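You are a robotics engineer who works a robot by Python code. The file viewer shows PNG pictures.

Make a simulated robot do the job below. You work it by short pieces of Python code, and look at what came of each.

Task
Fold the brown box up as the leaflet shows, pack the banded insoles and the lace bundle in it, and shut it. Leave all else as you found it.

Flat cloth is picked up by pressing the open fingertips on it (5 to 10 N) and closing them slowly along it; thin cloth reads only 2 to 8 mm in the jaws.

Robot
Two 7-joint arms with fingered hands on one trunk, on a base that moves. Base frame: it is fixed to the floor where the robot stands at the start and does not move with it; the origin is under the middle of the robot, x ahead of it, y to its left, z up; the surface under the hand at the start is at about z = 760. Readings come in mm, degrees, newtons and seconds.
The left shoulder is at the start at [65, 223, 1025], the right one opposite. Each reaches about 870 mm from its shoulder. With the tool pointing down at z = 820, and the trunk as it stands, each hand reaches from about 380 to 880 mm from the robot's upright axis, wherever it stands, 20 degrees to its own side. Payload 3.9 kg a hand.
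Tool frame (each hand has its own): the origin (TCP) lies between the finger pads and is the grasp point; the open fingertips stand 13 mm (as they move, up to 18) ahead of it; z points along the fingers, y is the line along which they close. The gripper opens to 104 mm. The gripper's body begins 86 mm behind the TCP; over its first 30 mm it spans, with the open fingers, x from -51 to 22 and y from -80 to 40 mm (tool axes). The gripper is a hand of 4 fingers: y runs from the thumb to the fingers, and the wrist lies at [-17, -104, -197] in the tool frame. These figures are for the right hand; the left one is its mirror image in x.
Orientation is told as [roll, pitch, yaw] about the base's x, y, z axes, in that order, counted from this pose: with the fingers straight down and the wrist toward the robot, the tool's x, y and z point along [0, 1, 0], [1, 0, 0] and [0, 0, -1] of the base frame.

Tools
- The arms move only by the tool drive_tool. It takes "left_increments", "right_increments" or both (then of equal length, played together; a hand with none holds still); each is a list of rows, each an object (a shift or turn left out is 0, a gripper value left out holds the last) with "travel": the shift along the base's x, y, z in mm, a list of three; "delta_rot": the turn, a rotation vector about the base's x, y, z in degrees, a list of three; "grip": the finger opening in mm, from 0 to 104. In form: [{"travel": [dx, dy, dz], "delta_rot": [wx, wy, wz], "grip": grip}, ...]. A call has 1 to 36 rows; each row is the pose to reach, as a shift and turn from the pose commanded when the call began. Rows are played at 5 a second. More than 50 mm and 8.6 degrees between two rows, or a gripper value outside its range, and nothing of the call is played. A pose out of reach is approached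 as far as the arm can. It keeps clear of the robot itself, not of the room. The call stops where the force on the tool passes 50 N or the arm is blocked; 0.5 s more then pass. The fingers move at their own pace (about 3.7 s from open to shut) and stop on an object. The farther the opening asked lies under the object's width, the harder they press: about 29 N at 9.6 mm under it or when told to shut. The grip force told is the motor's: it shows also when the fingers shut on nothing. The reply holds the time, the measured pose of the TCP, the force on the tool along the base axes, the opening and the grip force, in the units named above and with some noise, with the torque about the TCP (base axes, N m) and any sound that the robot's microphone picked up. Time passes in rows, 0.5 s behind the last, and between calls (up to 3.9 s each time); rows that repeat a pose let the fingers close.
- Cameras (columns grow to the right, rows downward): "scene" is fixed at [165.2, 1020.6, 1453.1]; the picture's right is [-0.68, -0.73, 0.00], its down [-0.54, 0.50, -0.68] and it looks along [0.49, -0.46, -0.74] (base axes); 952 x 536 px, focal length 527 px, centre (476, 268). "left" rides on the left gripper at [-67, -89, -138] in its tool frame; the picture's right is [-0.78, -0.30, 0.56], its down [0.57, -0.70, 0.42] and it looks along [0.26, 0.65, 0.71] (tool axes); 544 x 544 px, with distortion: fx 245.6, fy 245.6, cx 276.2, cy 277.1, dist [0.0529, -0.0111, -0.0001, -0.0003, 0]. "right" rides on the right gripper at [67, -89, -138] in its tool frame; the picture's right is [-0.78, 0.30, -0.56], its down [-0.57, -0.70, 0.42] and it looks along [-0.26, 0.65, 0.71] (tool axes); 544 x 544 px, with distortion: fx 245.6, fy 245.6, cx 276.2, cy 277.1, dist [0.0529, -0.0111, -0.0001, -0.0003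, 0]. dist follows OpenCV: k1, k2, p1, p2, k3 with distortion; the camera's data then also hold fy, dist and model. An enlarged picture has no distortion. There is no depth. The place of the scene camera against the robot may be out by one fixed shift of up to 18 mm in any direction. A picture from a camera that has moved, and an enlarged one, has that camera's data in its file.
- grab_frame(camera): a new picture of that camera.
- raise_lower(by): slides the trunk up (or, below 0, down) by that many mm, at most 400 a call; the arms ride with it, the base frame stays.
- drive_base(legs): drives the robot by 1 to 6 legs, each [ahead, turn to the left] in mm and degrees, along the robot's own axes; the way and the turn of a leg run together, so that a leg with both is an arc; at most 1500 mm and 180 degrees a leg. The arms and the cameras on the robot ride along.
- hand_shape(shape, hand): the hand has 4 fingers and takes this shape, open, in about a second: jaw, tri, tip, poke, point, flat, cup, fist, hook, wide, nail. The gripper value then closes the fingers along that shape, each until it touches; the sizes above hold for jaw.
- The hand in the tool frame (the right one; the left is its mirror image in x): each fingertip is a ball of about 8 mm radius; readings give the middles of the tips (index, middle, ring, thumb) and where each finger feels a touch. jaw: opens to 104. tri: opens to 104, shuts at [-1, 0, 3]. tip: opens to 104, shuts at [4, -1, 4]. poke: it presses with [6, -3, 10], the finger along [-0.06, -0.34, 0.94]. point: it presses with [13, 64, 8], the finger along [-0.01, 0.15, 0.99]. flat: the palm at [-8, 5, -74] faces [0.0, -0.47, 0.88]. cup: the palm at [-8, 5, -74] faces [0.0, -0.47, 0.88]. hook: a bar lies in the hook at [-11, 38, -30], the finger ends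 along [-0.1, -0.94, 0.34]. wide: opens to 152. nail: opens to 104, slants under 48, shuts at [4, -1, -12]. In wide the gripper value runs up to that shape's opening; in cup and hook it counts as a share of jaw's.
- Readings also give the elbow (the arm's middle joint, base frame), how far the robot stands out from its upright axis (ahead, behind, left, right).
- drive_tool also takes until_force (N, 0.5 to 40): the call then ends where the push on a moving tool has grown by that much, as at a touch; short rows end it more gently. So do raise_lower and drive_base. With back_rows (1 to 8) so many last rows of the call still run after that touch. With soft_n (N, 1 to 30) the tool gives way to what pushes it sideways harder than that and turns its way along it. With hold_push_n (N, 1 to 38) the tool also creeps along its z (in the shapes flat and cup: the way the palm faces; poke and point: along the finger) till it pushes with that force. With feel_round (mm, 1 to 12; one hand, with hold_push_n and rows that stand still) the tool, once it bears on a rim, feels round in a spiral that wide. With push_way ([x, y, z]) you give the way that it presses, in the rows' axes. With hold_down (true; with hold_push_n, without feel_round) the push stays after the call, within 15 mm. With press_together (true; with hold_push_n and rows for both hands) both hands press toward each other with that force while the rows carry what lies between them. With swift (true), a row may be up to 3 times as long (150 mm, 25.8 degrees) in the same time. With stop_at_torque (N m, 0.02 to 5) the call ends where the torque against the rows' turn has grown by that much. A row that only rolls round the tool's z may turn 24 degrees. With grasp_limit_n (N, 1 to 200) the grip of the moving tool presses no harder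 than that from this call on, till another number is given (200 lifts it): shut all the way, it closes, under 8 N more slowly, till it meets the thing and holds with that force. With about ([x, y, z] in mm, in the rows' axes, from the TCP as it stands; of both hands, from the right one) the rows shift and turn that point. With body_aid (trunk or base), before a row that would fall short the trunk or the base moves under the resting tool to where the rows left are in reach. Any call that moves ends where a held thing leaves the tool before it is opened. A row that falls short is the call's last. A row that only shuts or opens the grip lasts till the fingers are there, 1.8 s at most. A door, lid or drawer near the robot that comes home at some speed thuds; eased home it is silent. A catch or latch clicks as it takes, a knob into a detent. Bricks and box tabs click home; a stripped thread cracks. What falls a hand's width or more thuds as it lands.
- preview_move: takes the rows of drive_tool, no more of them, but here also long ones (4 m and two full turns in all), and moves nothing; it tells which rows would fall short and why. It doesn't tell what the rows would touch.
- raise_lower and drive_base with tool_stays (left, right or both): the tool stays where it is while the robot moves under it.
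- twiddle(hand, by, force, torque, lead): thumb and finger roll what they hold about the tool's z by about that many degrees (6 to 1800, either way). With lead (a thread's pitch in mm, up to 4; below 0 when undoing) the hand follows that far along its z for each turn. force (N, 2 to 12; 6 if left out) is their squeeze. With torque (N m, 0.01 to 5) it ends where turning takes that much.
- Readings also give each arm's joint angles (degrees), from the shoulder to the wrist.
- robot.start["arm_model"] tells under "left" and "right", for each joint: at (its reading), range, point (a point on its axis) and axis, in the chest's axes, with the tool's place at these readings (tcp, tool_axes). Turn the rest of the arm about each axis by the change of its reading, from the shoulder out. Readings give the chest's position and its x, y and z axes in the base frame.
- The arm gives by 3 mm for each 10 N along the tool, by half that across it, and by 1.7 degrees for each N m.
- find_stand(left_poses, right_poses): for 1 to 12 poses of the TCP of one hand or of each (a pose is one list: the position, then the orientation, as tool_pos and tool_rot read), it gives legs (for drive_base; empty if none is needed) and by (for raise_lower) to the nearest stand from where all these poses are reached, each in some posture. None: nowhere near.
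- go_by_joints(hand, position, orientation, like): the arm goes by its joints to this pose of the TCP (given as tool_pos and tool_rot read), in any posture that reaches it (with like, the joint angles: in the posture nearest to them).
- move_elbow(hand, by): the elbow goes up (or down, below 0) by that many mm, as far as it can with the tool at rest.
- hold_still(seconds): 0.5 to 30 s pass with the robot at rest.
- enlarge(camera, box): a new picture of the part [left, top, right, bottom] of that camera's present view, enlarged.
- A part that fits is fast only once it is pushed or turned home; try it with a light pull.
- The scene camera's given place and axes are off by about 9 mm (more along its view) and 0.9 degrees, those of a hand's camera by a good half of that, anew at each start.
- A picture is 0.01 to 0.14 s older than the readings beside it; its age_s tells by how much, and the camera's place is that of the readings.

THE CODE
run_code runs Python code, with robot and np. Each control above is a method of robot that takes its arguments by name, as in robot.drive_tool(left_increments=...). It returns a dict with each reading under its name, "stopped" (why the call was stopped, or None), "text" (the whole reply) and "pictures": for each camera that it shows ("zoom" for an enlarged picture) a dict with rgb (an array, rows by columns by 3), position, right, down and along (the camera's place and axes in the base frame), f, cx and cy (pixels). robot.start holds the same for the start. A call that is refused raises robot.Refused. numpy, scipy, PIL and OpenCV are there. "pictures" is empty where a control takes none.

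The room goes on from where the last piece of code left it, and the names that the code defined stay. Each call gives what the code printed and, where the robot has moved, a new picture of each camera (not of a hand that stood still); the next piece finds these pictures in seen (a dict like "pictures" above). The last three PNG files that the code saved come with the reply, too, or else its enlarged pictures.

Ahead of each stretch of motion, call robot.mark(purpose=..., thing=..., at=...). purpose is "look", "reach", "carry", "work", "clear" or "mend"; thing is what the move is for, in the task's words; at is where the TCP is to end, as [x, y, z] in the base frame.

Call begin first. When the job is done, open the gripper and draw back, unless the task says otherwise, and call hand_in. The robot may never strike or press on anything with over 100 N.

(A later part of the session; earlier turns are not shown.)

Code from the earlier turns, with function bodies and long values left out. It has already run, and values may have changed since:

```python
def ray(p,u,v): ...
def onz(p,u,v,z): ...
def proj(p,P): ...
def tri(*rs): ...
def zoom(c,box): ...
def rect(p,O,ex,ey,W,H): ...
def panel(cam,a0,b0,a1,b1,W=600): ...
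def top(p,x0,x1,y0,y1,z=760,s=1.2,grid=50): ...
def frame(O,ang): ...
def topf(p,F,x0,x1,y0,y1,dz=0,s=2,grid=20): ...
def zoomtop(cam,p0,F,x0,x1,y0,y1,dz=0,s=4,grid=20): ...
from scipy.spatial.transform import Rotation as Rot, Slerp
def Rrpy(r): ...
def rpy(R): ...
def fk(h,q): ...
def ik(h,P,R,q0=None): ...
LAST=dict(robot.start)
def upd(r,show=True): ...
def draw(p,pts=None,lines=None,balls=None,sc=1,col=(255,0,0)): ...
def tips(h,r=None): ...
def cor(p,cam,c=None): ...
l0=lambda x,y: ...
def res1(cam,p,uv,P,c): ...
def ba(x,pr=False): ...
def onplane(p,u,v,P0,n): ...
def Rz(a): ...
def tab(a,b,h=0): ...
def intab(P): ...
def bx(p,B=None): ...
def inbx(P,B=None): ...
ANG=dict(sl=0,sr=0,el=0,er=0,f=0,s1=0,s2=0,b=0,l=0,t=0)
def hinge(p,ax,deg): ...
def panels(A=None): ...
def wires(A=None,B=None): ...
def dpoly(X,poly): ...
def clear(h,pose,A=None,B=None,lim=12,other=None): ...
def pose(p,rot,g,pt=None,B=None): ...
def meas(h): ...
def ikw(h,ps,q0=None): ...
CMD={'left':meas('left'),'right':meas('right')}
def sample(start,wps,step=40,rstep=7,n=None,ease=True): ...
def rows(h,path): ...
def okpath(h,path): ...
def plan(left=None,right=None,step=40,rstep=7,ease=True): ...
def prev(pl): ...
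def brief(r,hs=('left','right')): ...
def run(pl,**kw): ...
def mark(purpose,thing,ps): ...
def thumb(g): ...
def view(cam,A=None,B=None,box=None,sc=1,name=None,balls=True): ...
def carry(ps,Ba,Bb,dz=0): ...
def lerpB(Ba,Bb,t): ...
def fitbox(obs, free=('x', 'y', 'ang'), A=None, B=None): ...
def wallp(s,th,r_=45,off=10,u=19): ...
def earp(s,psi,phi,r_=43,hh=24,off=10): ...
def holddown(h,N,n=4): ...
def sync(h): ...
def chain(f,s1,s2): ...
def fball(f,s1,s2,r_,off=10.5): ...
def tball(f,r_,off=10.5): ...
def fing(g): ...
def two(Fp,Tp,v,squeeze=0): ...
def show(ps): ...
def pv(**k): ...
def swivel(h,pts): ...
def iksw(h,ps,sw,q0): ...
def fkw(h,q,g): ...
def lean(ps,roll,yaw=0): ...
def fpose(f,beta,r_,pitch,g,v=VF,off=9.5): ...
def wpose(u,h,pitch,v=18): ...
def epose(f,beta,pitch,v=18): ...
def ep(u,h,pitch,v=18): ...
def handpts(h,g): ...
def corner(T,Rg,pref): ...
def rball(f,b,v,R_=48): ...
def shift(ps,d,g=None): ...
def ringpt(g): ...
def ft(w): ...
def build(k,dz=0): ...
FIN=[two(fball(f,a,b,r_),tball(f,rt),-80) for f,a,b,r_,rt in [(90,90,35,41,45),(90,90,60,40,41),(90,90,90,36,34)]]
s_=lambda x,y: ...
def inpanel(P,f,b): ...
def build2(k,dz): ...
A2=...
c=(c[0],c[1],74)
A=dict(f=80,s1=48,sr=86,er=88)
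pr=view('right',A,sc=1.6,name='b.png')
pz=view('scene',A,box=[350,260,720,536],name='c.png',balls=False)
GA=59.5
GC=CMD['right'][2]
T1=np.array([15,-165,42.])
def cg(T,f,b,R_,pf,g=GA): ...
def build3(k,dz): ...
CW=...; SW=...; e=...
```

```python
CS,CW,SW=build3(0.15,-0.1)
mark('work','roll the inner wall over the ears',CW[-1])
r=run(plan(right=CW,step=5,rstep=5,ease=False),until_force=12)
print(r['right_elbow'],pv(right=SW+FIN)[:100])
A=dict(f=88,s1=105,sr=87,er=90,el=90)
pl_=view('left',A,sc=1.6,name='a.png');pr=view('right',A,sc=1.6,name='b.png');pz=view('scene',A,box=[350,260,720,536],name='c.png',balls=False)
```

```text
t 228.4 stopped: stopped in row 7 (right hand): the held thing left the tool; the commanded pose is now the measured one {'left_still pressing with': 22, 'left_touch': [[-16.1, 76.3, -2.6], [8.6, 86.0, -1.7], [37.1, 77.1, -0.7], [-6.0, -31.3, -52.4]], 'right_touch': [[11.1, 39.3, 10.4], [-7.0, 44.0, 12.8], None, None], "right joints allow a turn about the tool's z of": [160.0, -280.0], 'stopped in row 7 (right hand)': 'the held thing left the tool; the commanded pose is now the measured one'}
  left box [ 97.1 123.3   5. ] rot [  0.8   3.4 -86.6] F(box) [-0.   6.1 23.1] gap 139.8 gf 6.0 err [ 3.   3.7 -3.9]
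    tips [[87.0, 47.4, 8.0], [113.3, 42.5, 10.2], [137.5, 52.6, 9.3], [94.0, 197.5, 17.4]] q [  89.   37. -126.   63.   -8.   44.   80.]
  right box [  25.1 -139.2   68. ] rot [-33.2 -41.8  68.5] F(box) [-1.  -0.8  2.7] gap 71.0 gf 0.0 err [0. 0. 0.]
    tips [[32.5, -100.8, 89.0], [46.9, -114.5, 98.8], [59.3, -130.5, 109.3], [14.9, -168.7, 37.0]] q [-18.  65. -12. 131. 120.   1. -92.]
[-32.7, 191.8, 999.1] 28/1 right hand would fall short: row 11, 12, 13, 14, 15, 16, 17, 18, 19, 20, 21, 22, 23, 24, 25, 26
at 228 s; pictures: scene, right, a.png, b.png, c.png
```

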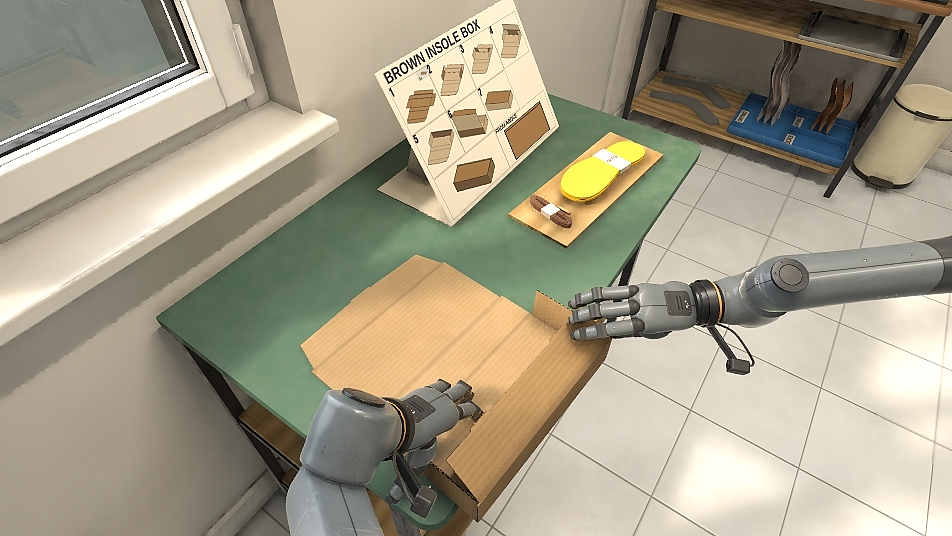

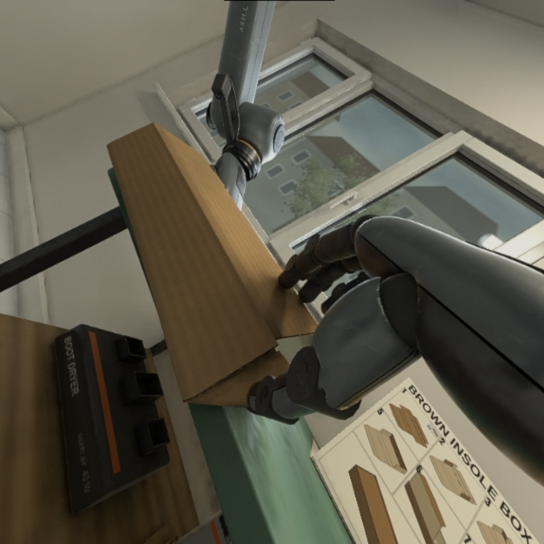

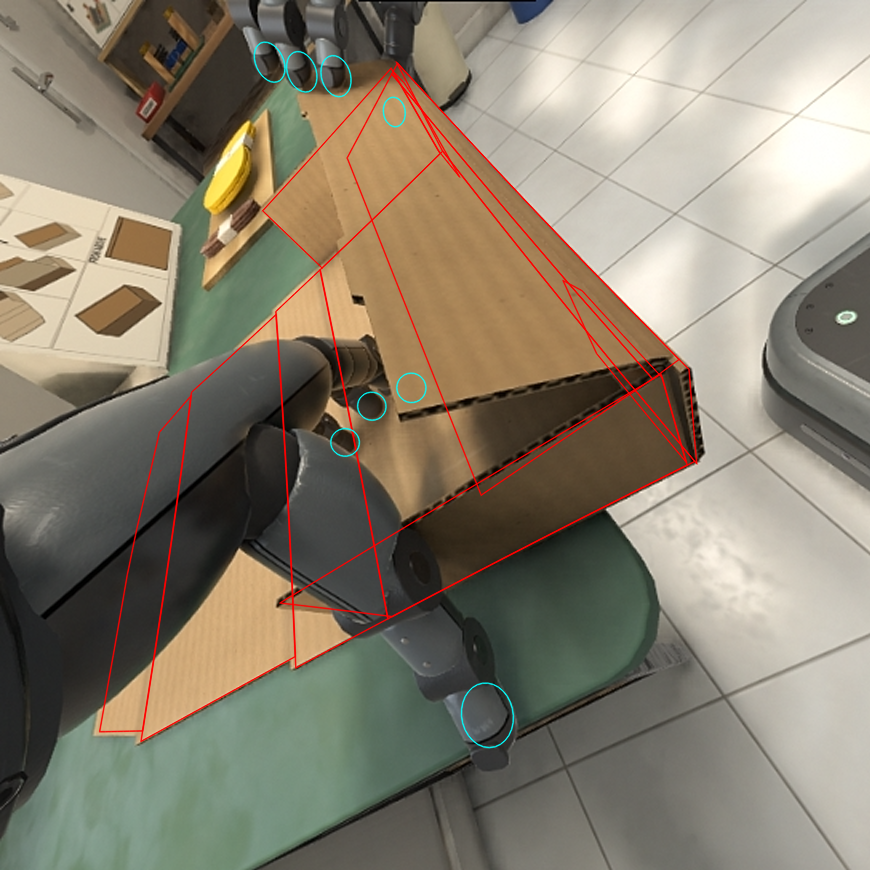

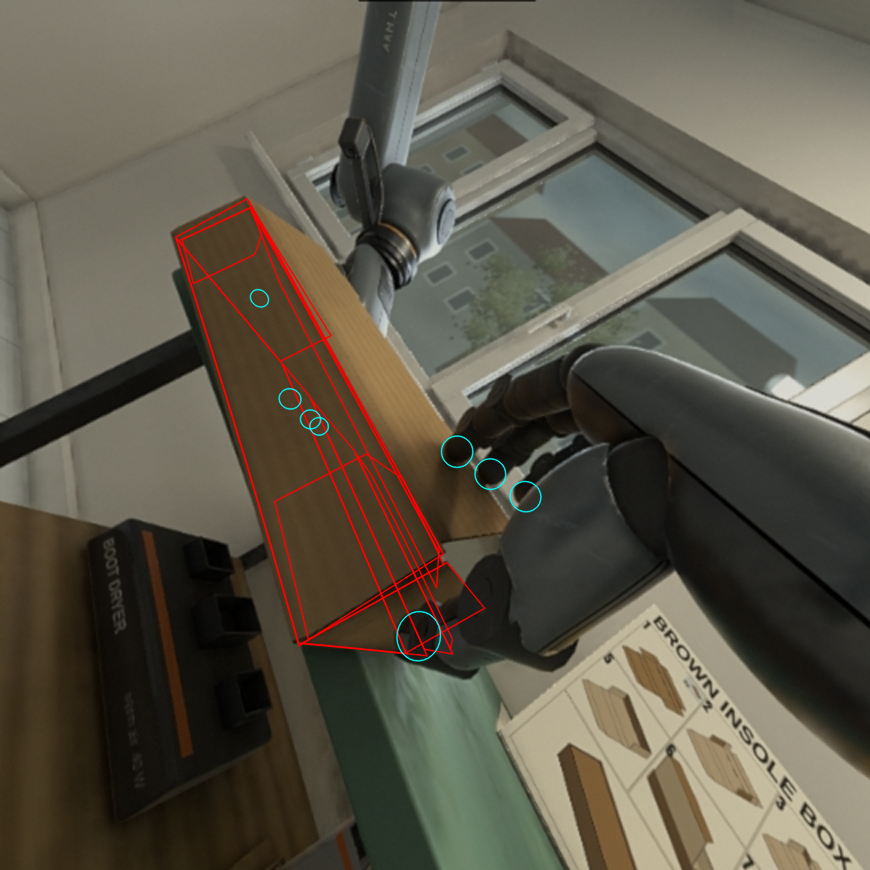

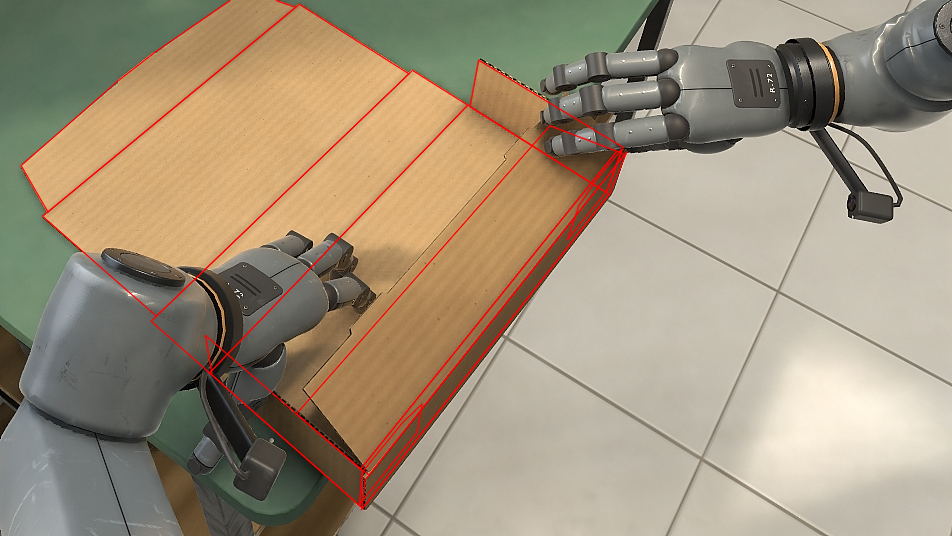

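```python
r=upd(robot.move_elbow(hand='right',by=-110),False);brief(r,['right'])
GA=70.;T1=np.array([15,-166,40.])
def cg(T,f,b,R_,pf,g=70):
    L=np.linalg.norm(ringpt(g)-thumb(g));P=rball(f,b,0,R_);T=np.array(T,float);P[1]=T[1]+np.sqrt(L*L-(P[0]-T[0])**2-(P[2]-T[2])**2)
    w=corner(T,P,pf);return (w[0],w[1],GC)
for k,dz in ((0.05,-0.1),(0.15,-0.1),(0.15,-0.3)):
    CS,CW,SW=build3(k,dz);print(k,dz,pv(right=CW[1:]+SW+FIN)[:60],[inpanel(ft((w[0],w[1],GA)),f,b) for ((f,b),_,_),w in zip(CS,CW)][1:])
r=run(plan(right=CW[1:],step=5,rstep=5,ease=False),until_force=12)
print(r['right_elbow'],pv(right=SW+FIN)[:100])
A=dict(f=88,s1=105,sr=87,er=90,el=90)
pl_=view('left',A,sc=1.6,name='a.png');pr=view('right',A,sc=1.6,name='b.png');pz=view('scene',A,box=[350,260,720,536],name='c.png',balls=False)
```

```text
t 229.0 stopped: None {'left_still pressing with': 22, 'left_touch': [[-15.9, 77.5, -1.4], [8.1, 86.1, -2.0], [37.4, 76.5, -1.6], [-6.6, -31.1, -51.8]], 'right_touch': [[10.8, 40.5, 10.0], [-6.6, 43.6, 12.4], None, None], 'right hand out of reach, approached as far as the arm can': 'row 1'}
  right box [  24.9 -139.3   68.1] rot [-33.2 -41.8  68.5] F(box) [-0.7  0.3  1.4] gap 71.5 gf 0.0 err [-0.2 -0.1  0.1]
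    tips [[32.3, -100.9, 89.1], [46.7, -114.6, 98.9], [59.1, -130.6, 109.4], [14.7, -168.8, 37.1]] q [-18.  64. -12. 131. 120.   1. -92.]
0.05 -0.1 25/1 right hand would fall short: row 9, 10, 11, 12, 13, 14, [[[45.0, -91.0, 10.0], [61.0, -103.0, 17.0], [74.0, -115.0, 27.0]], [[45.0, -86.0, 10.0], [60.0, -97.0, 20.0], [72.0, -108.0, 34.0]]]
0.15 -0.1 26/1 right hand would fall short: row 10, 11, 12, 13, 14, 15 [[[45.0, -91.0, 10.0], [61.0, -102.0, 14.0], [77.0, -114.0, 22.0]], [[45.0, -86.0, 9.0], [62.0, -97.0, 17.0], [76.0, -107.0, 30.0]]]
0.15 -0.3 26/1 right hand would fall short: row 11, 12, 13, 14, 15, 16 [[[45.0, -91.0, 10.0], [62.0, -101.0, 13.0], [79.0, -114.0, 19.0]], [[45.0, -86.0, 9.0], [63.0, -96.0, 17.0], [78.0, -107.0, 27.0]]]
t 231.2 stopped: None {'left_still pressing with': 22, 'left_touch': [[-16.4, 77.3, -1.3], [7.7, 86.2, -2.6], [37.1, 76.3, -1.2], [-5.8, -31.7, -52.1]], 'right_touch': [[14.6, 49.9, 12.6], None, None, None], "right joints allow a turn about the tool's z of": [20.0, -240.0]}
  left box [ 97.  123.1   5.1] rot [  0.7   3.6 -86.4] F(box) [ 1.   6.6 22.8] gap 139.7 gf 6.1 err [ 2.9  3.5 -3.8]
    tips [[87.2, 47.1, 7.9], [113.5, 42.4, 10.0], [137.6, 52.6, 9.1], [93.6, 197.2, 17.8]] q [  89.   37. -126.   63.   -8.   43.   80.]
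  right box [  33.2 -130.5   58.4] rot [ -9.  -15.4  62.8] F(box) [-2.5  0.   5.8] gap 72.5 gf 0.1 err [-0.1 -1.7  4.9]
    tips [[44.3, -86.2, 65.4], [62.6, -97.6, 67.6], [81.1, -109.7, 73.5], [14.4, -167.6, 44.2]] q [ 102.   84. -127.  123.  165.    3.  -82.]
[153.7, 267.1, 1238.1] 20/1 right hand would fall short: row 5, 6, 7, 8, 9, 10, 11, 12, 13, 14, 15, 16, 17, 18, 19, 20 (row
at 231 s; pictures: scene, right, a.png, b.png, c.png
```

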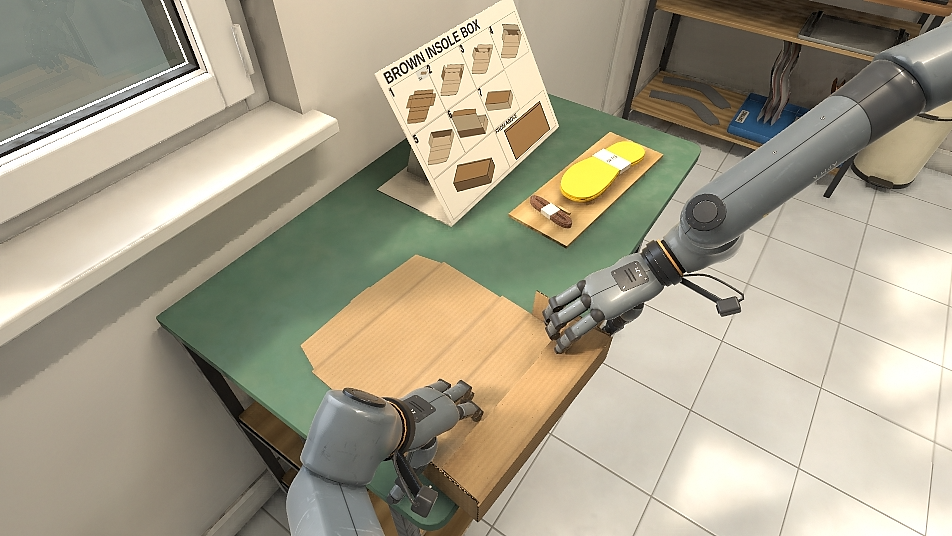

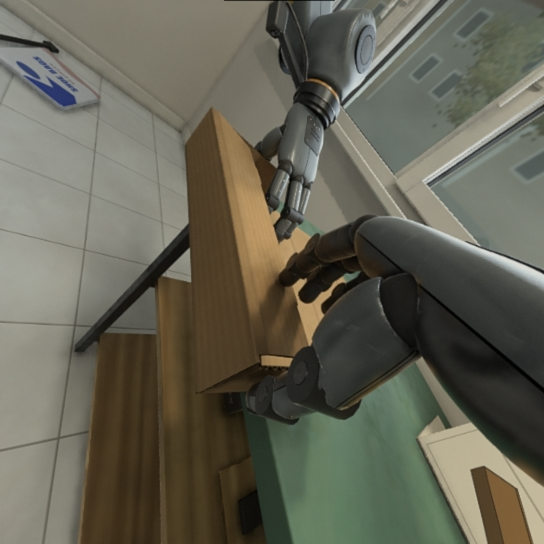

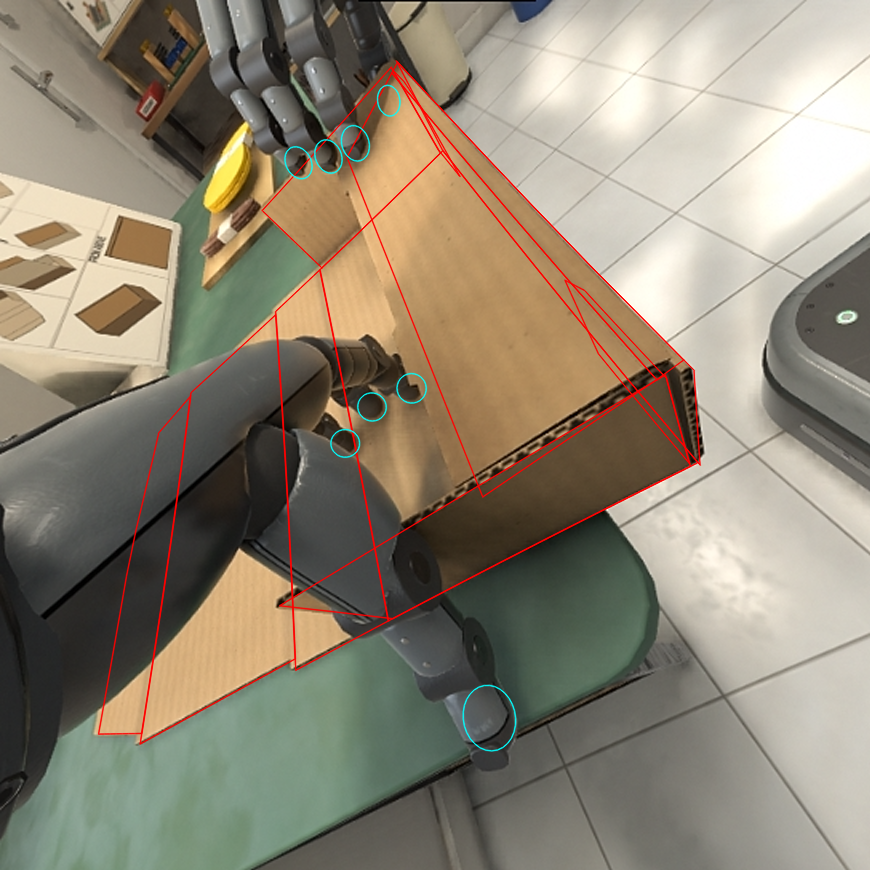

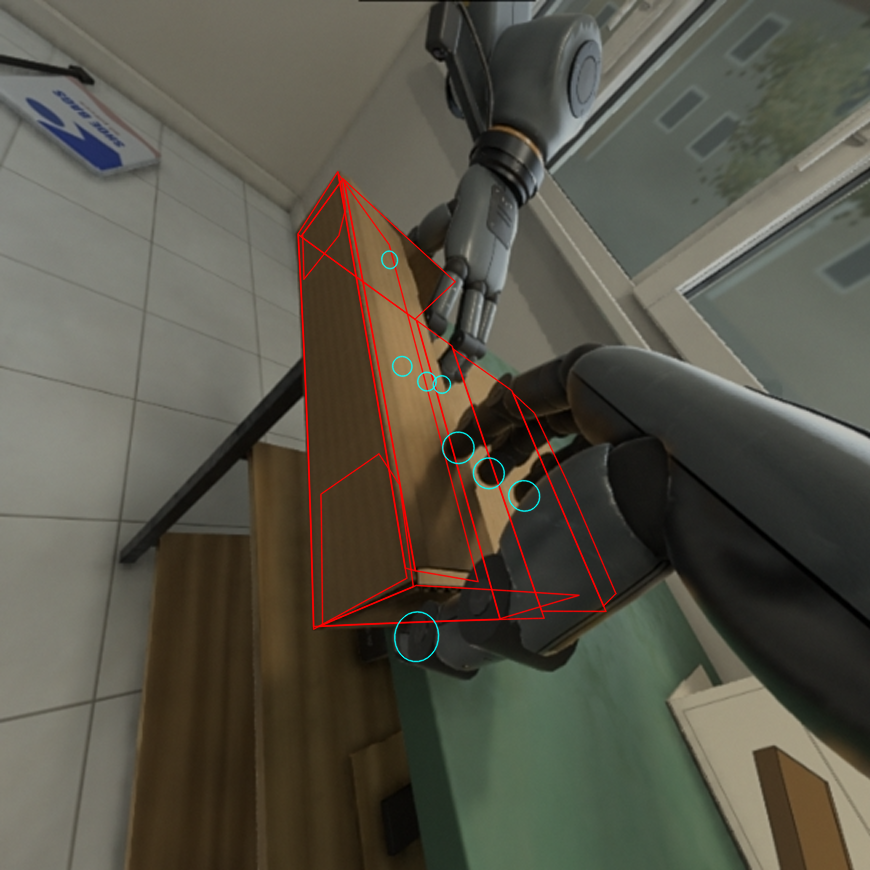

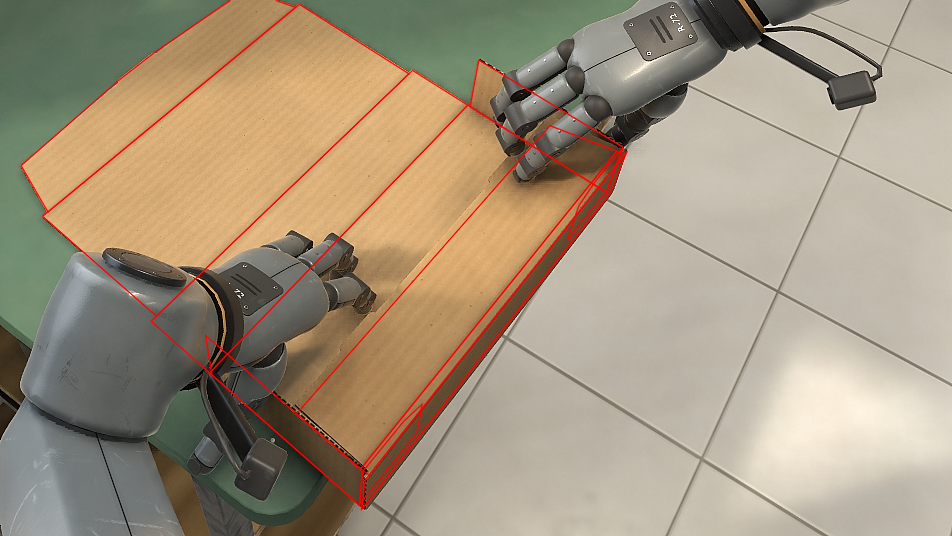

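```python
import inspect
ANG.update(sl=90,sr=85,f=88,s1=96-88+0,s2=0)
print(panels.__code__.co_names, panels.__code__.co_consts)
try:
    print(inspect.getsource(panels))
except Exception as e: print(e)
for nm in ['SW','FIN']:
    print(nm)
    for w in globals()[nm]: 
        try: print(show(w))
        except Exception as e: print(w)
from PIL import Image
for c in ['left','right']:
    p=robot.grab_frame(camera=c)['pictures'][c]
    Image.fromarray(p['rgb']).resize((1088,1088),Image.LANCZOS).save(f'/tmp/{c}.png')
p=robot.grab_frame(camera='scene')['pictures']['scene']
Image.fromarray(p['rgb']).resize((1904,1072),Image.LANCZOS).save('/tmp/scene.png')
```

```text
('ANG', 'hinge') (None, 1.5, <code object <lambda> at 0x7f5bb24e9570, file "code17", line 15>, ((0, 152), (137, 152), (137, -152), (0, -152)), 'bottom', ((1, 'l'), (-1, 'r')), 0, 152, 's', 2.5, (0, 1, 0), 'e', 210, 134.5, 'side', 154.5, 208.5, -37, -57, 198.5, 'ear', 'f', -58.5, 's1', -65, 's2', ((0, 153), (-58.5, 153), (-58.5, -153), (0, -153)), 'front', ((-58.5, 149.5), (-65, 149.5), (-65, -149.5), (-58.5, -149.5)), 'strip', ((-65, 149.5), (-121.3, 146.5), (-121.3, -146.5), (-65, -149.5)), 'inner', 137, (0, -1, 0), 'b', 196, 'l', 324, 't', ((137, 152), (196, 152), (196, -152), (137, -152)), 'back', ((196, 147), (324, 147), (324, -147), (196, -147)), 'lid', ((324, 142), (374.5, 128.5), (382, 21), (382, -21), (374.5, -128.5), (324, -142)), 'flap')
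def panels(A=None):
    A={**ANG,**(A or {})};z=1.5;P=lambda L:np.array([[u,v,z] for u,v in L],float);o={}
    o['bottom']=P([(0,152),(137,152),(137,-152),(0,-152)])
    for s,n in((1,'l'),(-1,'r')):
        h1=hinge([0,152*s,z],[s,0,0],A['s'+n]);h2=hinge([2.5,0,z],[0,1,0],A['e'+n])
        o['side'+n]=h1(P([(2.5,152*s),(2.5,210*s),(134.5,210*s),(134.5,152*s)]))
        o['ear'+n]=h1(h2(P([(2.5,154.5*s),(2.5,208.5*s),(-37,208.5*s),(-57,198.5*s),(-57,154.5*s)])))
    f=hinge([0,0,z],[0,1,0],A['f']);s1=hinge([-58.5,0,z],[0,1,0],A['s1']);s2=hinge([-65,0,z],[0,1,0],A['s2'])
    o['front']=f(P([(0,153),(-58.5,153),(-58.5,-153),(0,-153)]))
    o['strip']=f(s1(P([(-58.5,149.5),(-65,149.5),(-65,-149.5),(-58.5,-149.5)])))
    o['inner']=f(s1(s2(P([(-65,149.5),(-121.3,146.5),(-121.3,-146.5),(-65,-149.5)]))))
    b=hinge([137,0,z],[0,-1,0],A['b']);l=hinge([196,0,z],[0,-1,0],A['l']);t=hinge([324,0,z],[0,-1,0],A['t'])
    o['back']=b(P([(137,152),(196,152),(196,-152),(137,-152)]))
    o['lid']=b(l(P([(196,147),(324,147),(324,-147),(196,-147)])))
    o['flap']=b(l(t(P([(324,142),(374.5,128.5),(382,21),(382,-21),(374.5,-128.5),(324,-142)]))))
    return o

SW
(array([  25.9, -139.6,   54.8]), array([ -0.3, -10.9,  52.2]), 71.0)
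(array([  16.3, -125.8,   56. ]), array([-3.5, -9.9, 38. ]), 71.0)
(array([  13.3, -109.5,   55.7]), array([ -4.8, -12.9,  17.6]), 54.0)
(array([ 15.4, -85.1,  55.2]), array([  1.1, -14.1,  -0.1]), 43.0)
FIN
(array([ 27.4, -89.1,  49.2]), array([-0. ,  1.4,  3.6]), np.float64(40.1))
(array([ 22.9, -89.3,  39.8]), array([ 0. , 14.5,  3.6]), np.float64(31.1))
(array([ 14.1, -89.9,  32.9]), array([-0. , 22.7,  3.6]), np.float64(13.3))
at 231 s; pictures: left.png, right.png, scene.png
```

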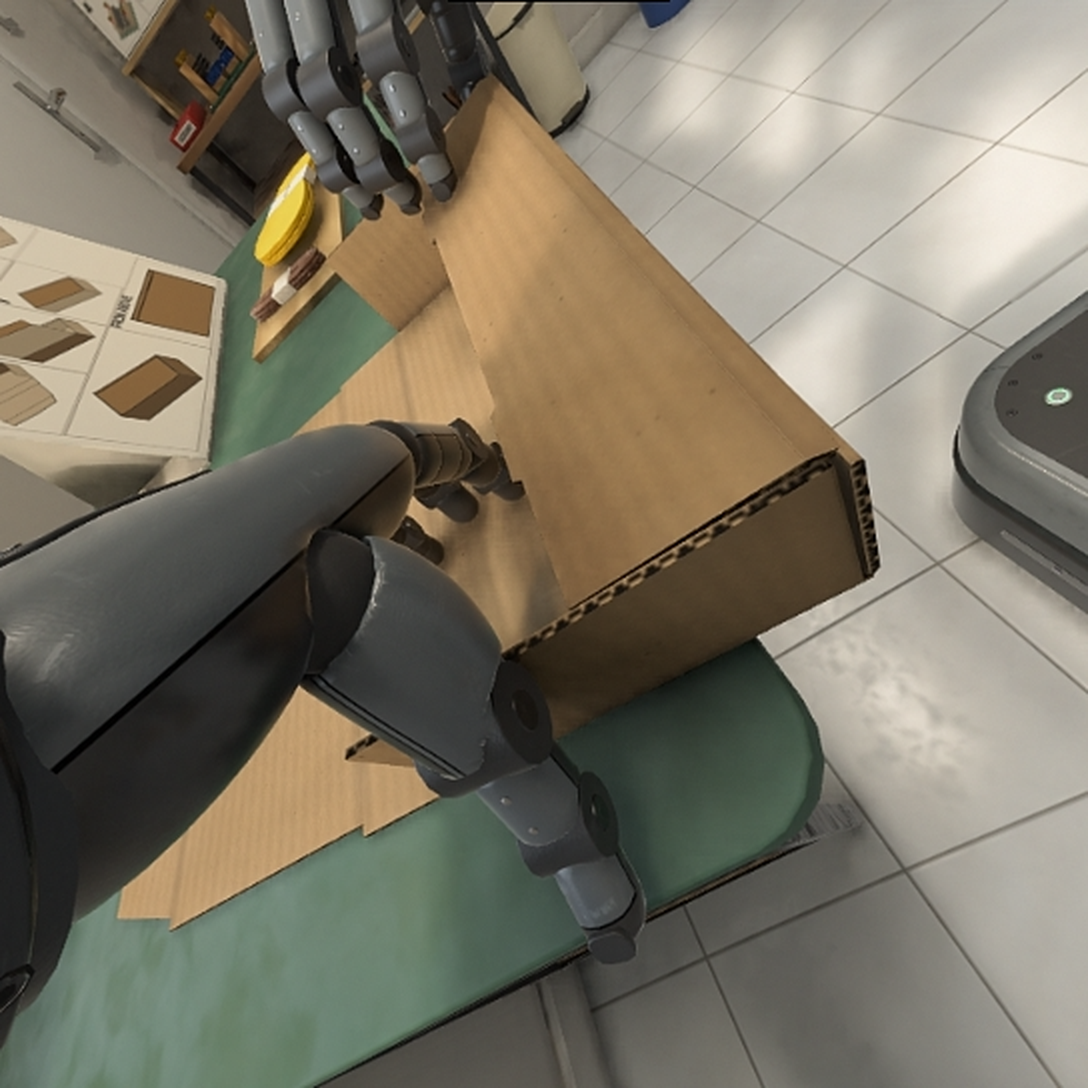

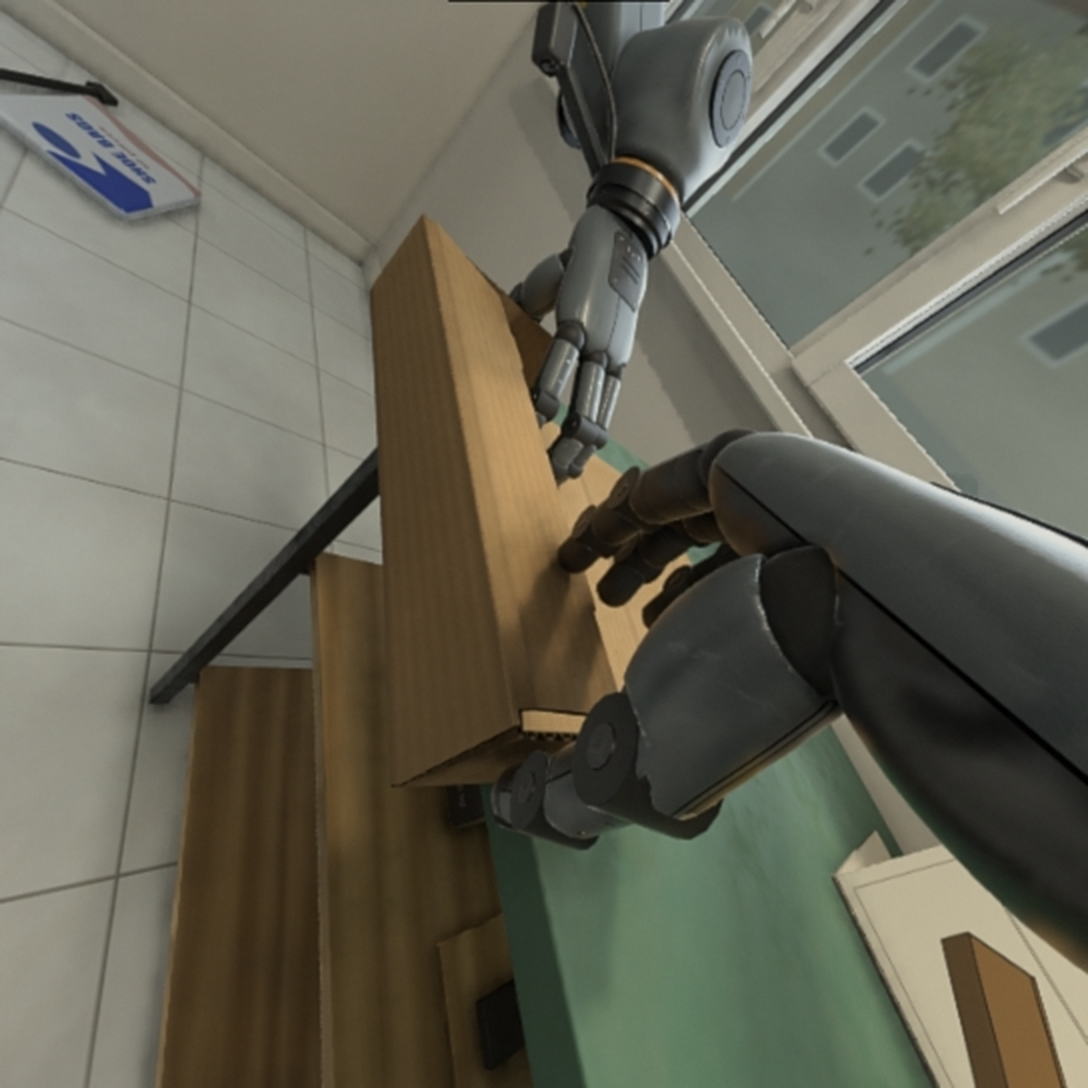

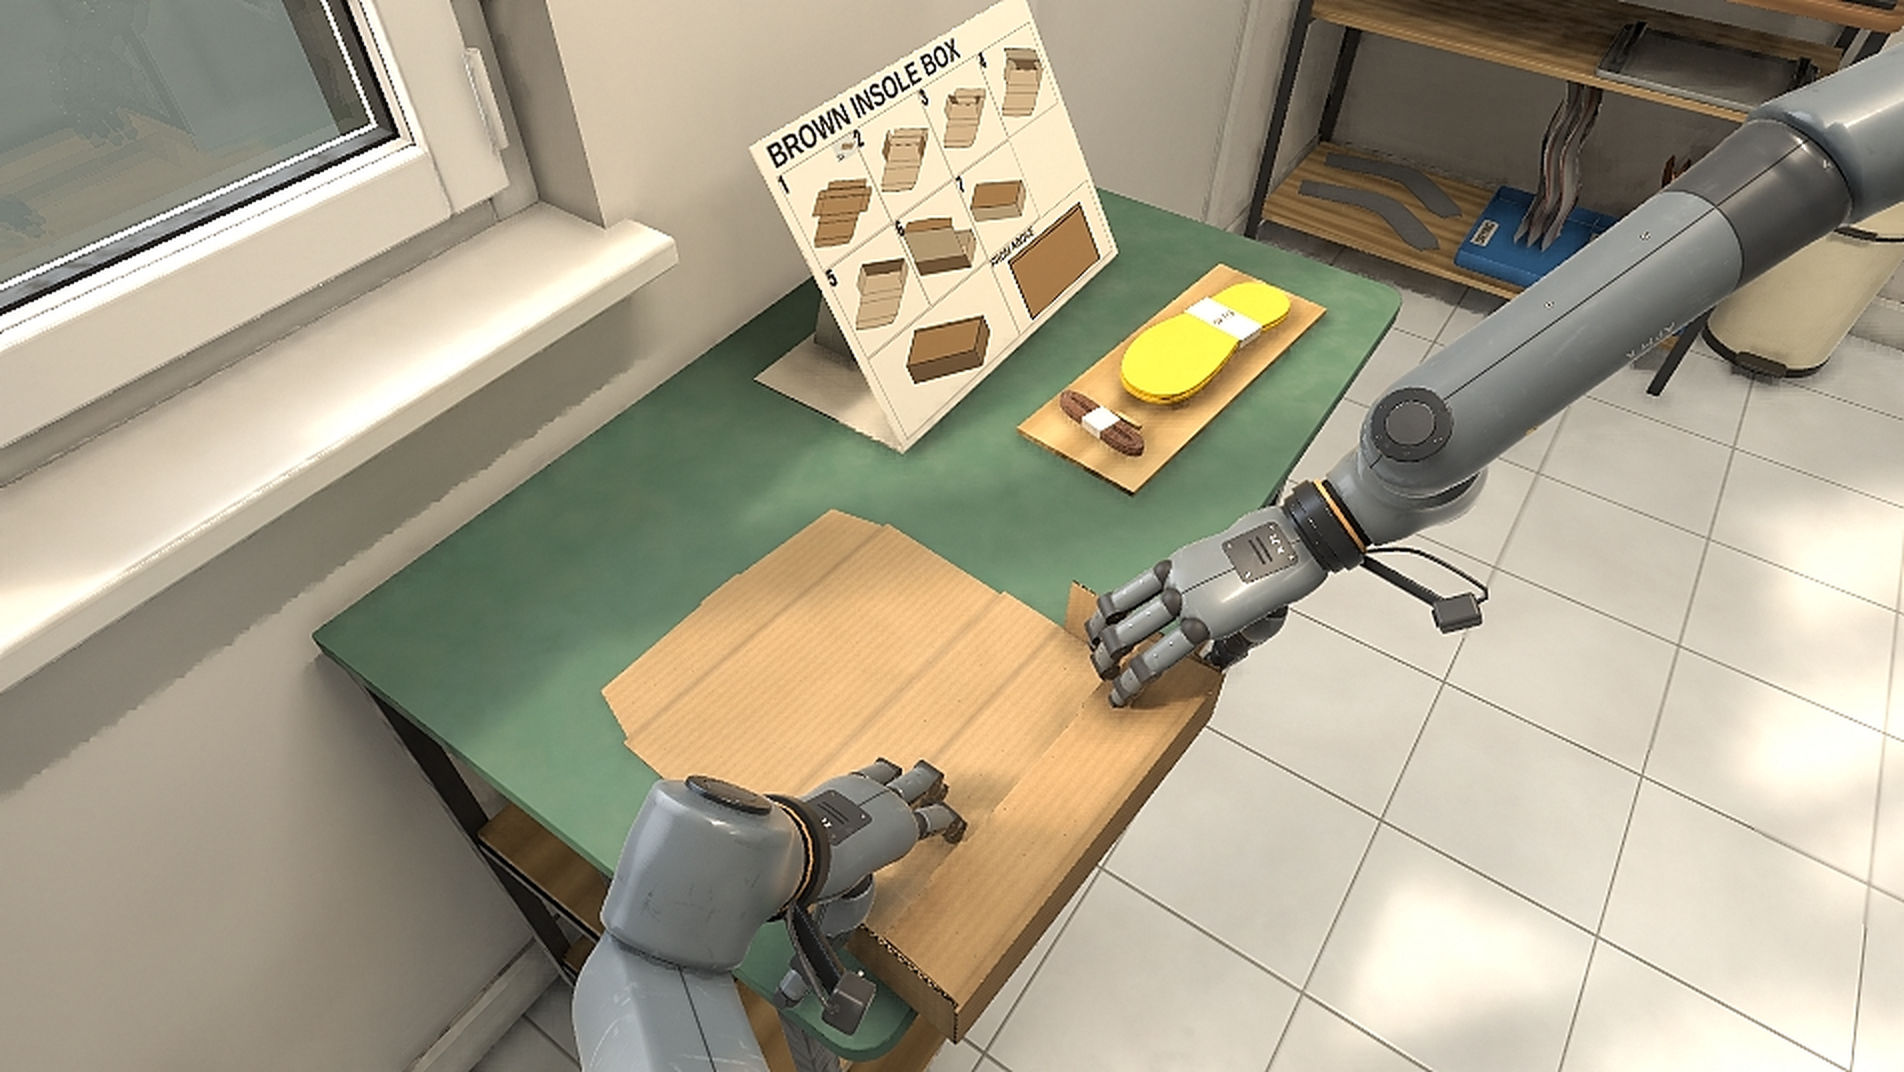

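```python
q0=np.array(LAST['right_joint angles']);print('swivel now',swivel('right',fk('right',q0)[2]))
def br(q):
    w=lambda x:(x+180)%360-180
    q=w(np.array(q));q2=q.copy();q2[4]=w(q[4]+180);q2[5]=-q[5];q2[6]=w(q[6]+180)
    return (q,q2) if q[5]<0 else (q2,q)
for nm,ps in [('now',meas('right'))]+[('SW%d'%i,w) for i,w in enumerate(SW)]+[('FIN%d'%i,w) for i,w in enumerate(FIN)]:
    print(nm,show(ps));q=q0.copy()
    for sw in (140,125,110,90,70,50,30):
        q,e=iksw('right',ps,sw,q);a,b=br(q);print('   ',sw,a.round(0),b[4:].round(0),round(e,1))
print(pv(right=SW+FIN))
```

```text
swivel now 130.4719960482534
now (array([  33.2, -130.5,   58.4]), array([ -9. , -15.4,  62.8]), 72.5)
    140 [ 113.   77. -145.  127.  -52.  -15.  138.] [128.  15. -42.] 0.0
    125 [  97.   85. -122.  120.    1.   -0.   81.] [-179.    0.  -99.] 4.2
    110 [  87.   87. -112.  118.   18.   -0.   60.] [-162.    0. -120.] 18.8
    90 [ 17.  80. -42. 109. 107. -22. -52.] [-73.  22. 128.] 0.0
    70 [  4.  63. -18. 107.  89. -38. -48.] [-91.  38. 132.] 0.0
    50 [ -1.  45.  -5. 107.  77. -54. -51.] [-103.   54.  129.] 0.0
    30 [ -2.  27.   6. 108.  65. -68. -57.] [-115.   68.  123.] 0.0
SW0 (array([  25.9, -139.6,   54.8]), array([ -0.3, -10.9,  52.2]), 71.0)
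    140 [ 114.   77. -142.  124.  -27.   -8.  127.] [153.   8. -53.] 0.0
    125 [ 105.   82. -131.  117.   19.   -0.   77.] [-161.    0. -103.] 11.2
    110 [ 59.  91. -93. 113. 133.  -8. -55.] [-47.   8. 125.] 0.0
    90 [ 18.  80. -39. 108.  97. -27. -30.] [-83.  27. 150.] 0.0
    70 [  4.  64. -17. 108.  83. -44. -30.] [-97.  44. 150.] 0.0
    50 [ -0.  45.  -3. 108.  72. -59. -35.] [-108.   59.  145.] 0.0
    30 [ -1.  27.   7. 109.  60. -73. -42.] [-120.   73.  138.] 0.0
SW1 (array([  16.3, -125.8,   56. ]), array([-3.5, -9.9, 38. ]), 71.0)
    140 [ 116.   72. -140.  127.   10.  -24.  105.] [-170.   24.  -75.] 0.0
    125 [  98.   84. -120.  124.   30.  -22.   73.] [-150.   22. -107.] 0.0
    110 [ 64.  89. -84. 122.  47. -25.  45.] [-133.   25. -135.] 0.0
    90 [ 21.  81. -37. 120.  56. -35.  21.] [-124.   35. -159.] 0.0
    70 [  4.  64. -16. 119.  55. -46.   6.] [-125.   46. -174.] 0.0
    50 [ -2.  46.  -5. 119.  50. -58.  -8.] [-130.   58.  172.] 0.0
    30 [ -5.  27.   3. 120.  43. -68. -22.] [-137.   68.  158.] 0.0
SW2 (array([  13.3, -109.5,   55.7]), array([ -4.8, -12.9,  17.6]), 54.0)
    140 [ 113.   62. -134.  130.   20.  -51.  118.] [-160.   51.  -62.] 0.0
    125 [  99.   73. -118.  130.   22.  -52.  102.] [-158.   52.  -78.] 0.0
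    110 [ 75.  80. -93. 131.  24. -54.  87.] [-156.   54.  -93.] 0.0
    90 [ 36.  77. -52. 130.  26. -58.  66.] [-154.   58. -114.] 0.0
    70 [ 13.  64. -27. 129.  24. -62.  47.] [-156.   62. -133.] 0.0
    50 [  1.  47. -14. 129.  21. -65.  29.] [-159.   65. -151.] 0.0
    30 [ -6.  29.  -6. 129.  17. -68.  11.] [-163.   68. -169.] 0.0
SW3 (array([ 15.4, -85.1,  55.2]), array([  1.1, -14.1,  -0.1]), 43.0)
    140 [ 112.   51. -129.  126.   31.  -62.  133.] [-149.   62.  -47.] 0.0
    125 [  99.   61. -116.  127.   28.  -67.  120.] [-152.   67.  -60.] 0.0
    110 [ 81.  68. -97. 129.  25. -70. 107.] [-155.   70.  -73.] 0.0
    90 [ 50.  69. -66. 129.  21. -75.  90.] [-159.   75.  -90.] 0.0
    70 [ 25.  60. -40. 130.  15. -77.  72.] [-165.   77. -108.] 0.0
    50 [  9.  46. -25. 130.   8. -78.  54.] [-172.   78. -126.] 0.0
    30 [ -1.  29. -15. 131.   1. -77.  37.] [-179.   77. -143.] 0.0
FIN0 (array([ 27.4, -89.1,  49.2]), array([-0. ,  1.4,  3.6]), np.float64(40.1))
    140 [ 115.   55. -132.  115.   54.  -41.  106.] [-126.   41.  -74.] 0.0
    125 [ 101.   65. -116.  116.   52.  -49.   95.] [-128.   49.  -85.] 0.0
    110 [ 81.  70. -94. 116.  50. -57.  84.] [-130.   57.  -96.] 0.0
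    90 [ 52.  69. -61. 117.  44. -68.  71.] [-136.   68. -109.] 0.0
    70 [ 30.  58. -36. 117.  36. -78.  56.] [-144.   78. -124.] 0.0
    50 [ 17.  43. -21. 118.  26. -85.  42.] [-154.   85. -138.] 0.0
    30 [  9.  26. -10. 120.  14. -89.  26.] [-166.   89. -154.] 0.0
FIN1 (array([ 22.9, -89.3,  39.8]), array([ 0. , 14.5,  3.6]), np.float64(31.1))
    140 [ 114.   54. -135.  104.   84.  -33.   77.] [ -96.   33. -103.] 0.0
    125 [ 100.   63. -118.  105.   76.  -45.   74.] [-104.   45. -106.] 0.0
    110 [ 82.  68. -95. 106.  69. -56.  69.] [-111.   56. -111.] 0.0
    90 [ 55.  65. -63. 107.  59. -70.  60.] [-121.   70. -120.] 0.0
    70 [ 35.  55. -38. 107.  48. -82.  50.] [-132.   82. -130.] 0.0
    50 [ 23.  40. -21. 109.  35. -92.  38.] [-145.   92. -142.] 0.0
    30 [ 16.  24.  -9. 111.  20. -99.  24.] [-160.   99. -156.] 0.0
FIN2 (array([ 14.1, -89.9,  32.9]), array([-0. , 22.7,  3.6]), np.float64(13.3))
    140 [ 112.   53. -137.  100.  103.  -33.   60.] [ -77.   33. -120.] 0.0
    125 [  99.   61. -119.  100.   90.  -45.   62.] [ -90.   45. -118.] 0.0
    110 [ 82.  65. -97. 101.  80. -57.  60.] [-100.   57. -120.] 0.0
    90 [ 57.  63. -65. 101.  67. -72.  55.] [-113.   72. -125.] 0.0
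    70 [ 38.  53. -40. 102.  54. -86.  47.] [-126.   86. -133.] 0.0
    50 [ 26.  39. -22. 103.  40. -97.  37.] [-140.   97. -143.] 0.0
    30 [  19.   23.   -9.  105.   23. -105.   23.] [-157.  105. -157.] 0.0
20/1 right hand would fall short: row 5, 6, 7, 8, 9, 10, 11, 12, 13, 14, 15, 16, 17, 18, 19, 20 (row 5: joint 3, 5 at its end (1 is at the shoulder); short by 8.0 mm and 7.0 degrees; another posture of the arm reaches the last pose; with body_aid the robot looks for a place from which the rows are in reach)
at 231 s; pictures: scene
```

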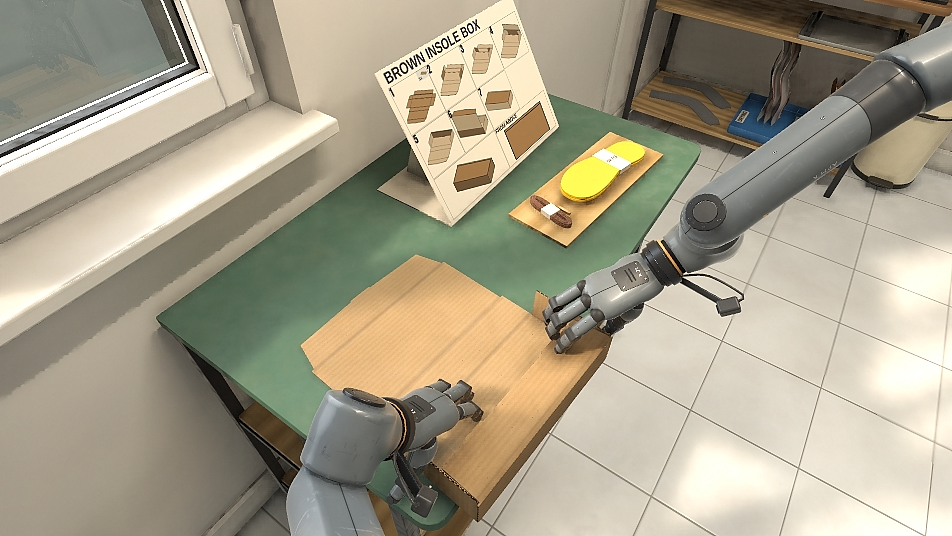

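```python
def jac(h,q):
    p,R,_=fk(h,q);J=[]
    for i in range(7):
        d=np.array(q,float);d[i]+=0.01;p2,R2,_=fk(h,d);J.append(np.r_[p2-p,300*Rot.from_matrix(R2@R.T).as_rotvec()]/0.01)
    return np.array(J).T
def manifold(h,q0,sg,n=60,st=6):
    P,R,_=fk(h,q0);q=np.array(q0,float);v0=None;o=[]
    for k in range(n):
        J=jac(h,q);U,S,V=np.linalg.svd(J);v=V[-1]
        if v0 is None: v=v*np.sign(v[4])*sg
        elif v@v0<0: v=-v
        v0=v;o.append((q.copy(),S[-1]));q=q+st*v
        for _ in range(4):
            p,r,_=fk(h,q);q=q-np.linalg.pinv(jac(h,q))@np.r_[p-P,300*Rot.from_matrix(r@R.T).as_rotvec()]
    return o
for q,s in manifold('right',q0,-1)[::4]:
    pts=fk('right',q)[2];print(q.round(0),'sw',round(swivel('right',pts)),'elbow z',round(pts[3][2]),'smin',round(s,2))
pl=plan(right=SW[:1]);print(robot.preview_move(right_increments=rows('right',pl['right'])))
```

```text
[ 102.   84. -127.  123.  165.    3.  -82.] sw 130 elbow z 109 smin 1.0
[ 105.   83. -132.  125.  149.    7.  -66.] sw 132 elbow z 116 smin 0.93
[ 110.   80. -140.  127.  135.   12.  -50.] sw 137 elbow z 129 smin 0.9
[ 117.   73. -150.  128.  124.   20.  -36.] sw 145 elbow z 150 smin 0.94
[ 122.   61. -161.  128.  119.   31.  -24.] sw 158 elbow z 175 smin 1.14
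[ 126.   46. -169.  128.  120.   44.  -14.] sw 174 elbow z 190 smin 1.46
[ 126.   30. -175.  127.  123.   57.   -6.] sw -168 elbow z 186 smin 1.8
[ 125.   13. -181.  127.  129.   70.    3.] sw -150 elbow z 161 smin 2.09
[ 122.   -2. -188.  126.  136.   81.   12.] sw -132 elbow z 116 smin 2.24
[ 116.  -17. -196.  125.  145.   91.   22.] sw -115 elbow z 60 smin 2.21
[ 107.  -29. -207.  124.  154.   98.   32.] sw -100 elbow z 2 smin 2.16
[  96.  -38. -221.  124.  162.  102.   41.] sw -88 elbow z -49 smin 2.23
[  82.  -43. -236.  123.  169.  105.   49.] sw -78 elbow z -91 smin 2.4
[  67.  -45. -253.  122.  175.  106.   56.] sw -70 elbow z -126 smin 2.57
[  53.  -45. -269.  121.  181.  106.   63.] sw -62 elbow z -158 smin 2.63
{'stopped': None, 'text': 'every row is in reach\nright fingertips at the last pose, as now bent (base frame): [[365.0, 630.0, 820.0], [383.0, 617.0, 819.0], [401.0, 604.0, 822.0], [329.0, 548.0, 804.0]]', 'every row is in reach': '', 'right fingertips at the last pose, as now bent (base frame)': [[365.0, 630.0, 820.0], [383.0, 617.0, 819.0], [401.0, 604.0, 822.0], [329.0, 548.0, 804.0]], 'pictures': {}}
at 231 s; pictures: scene
```

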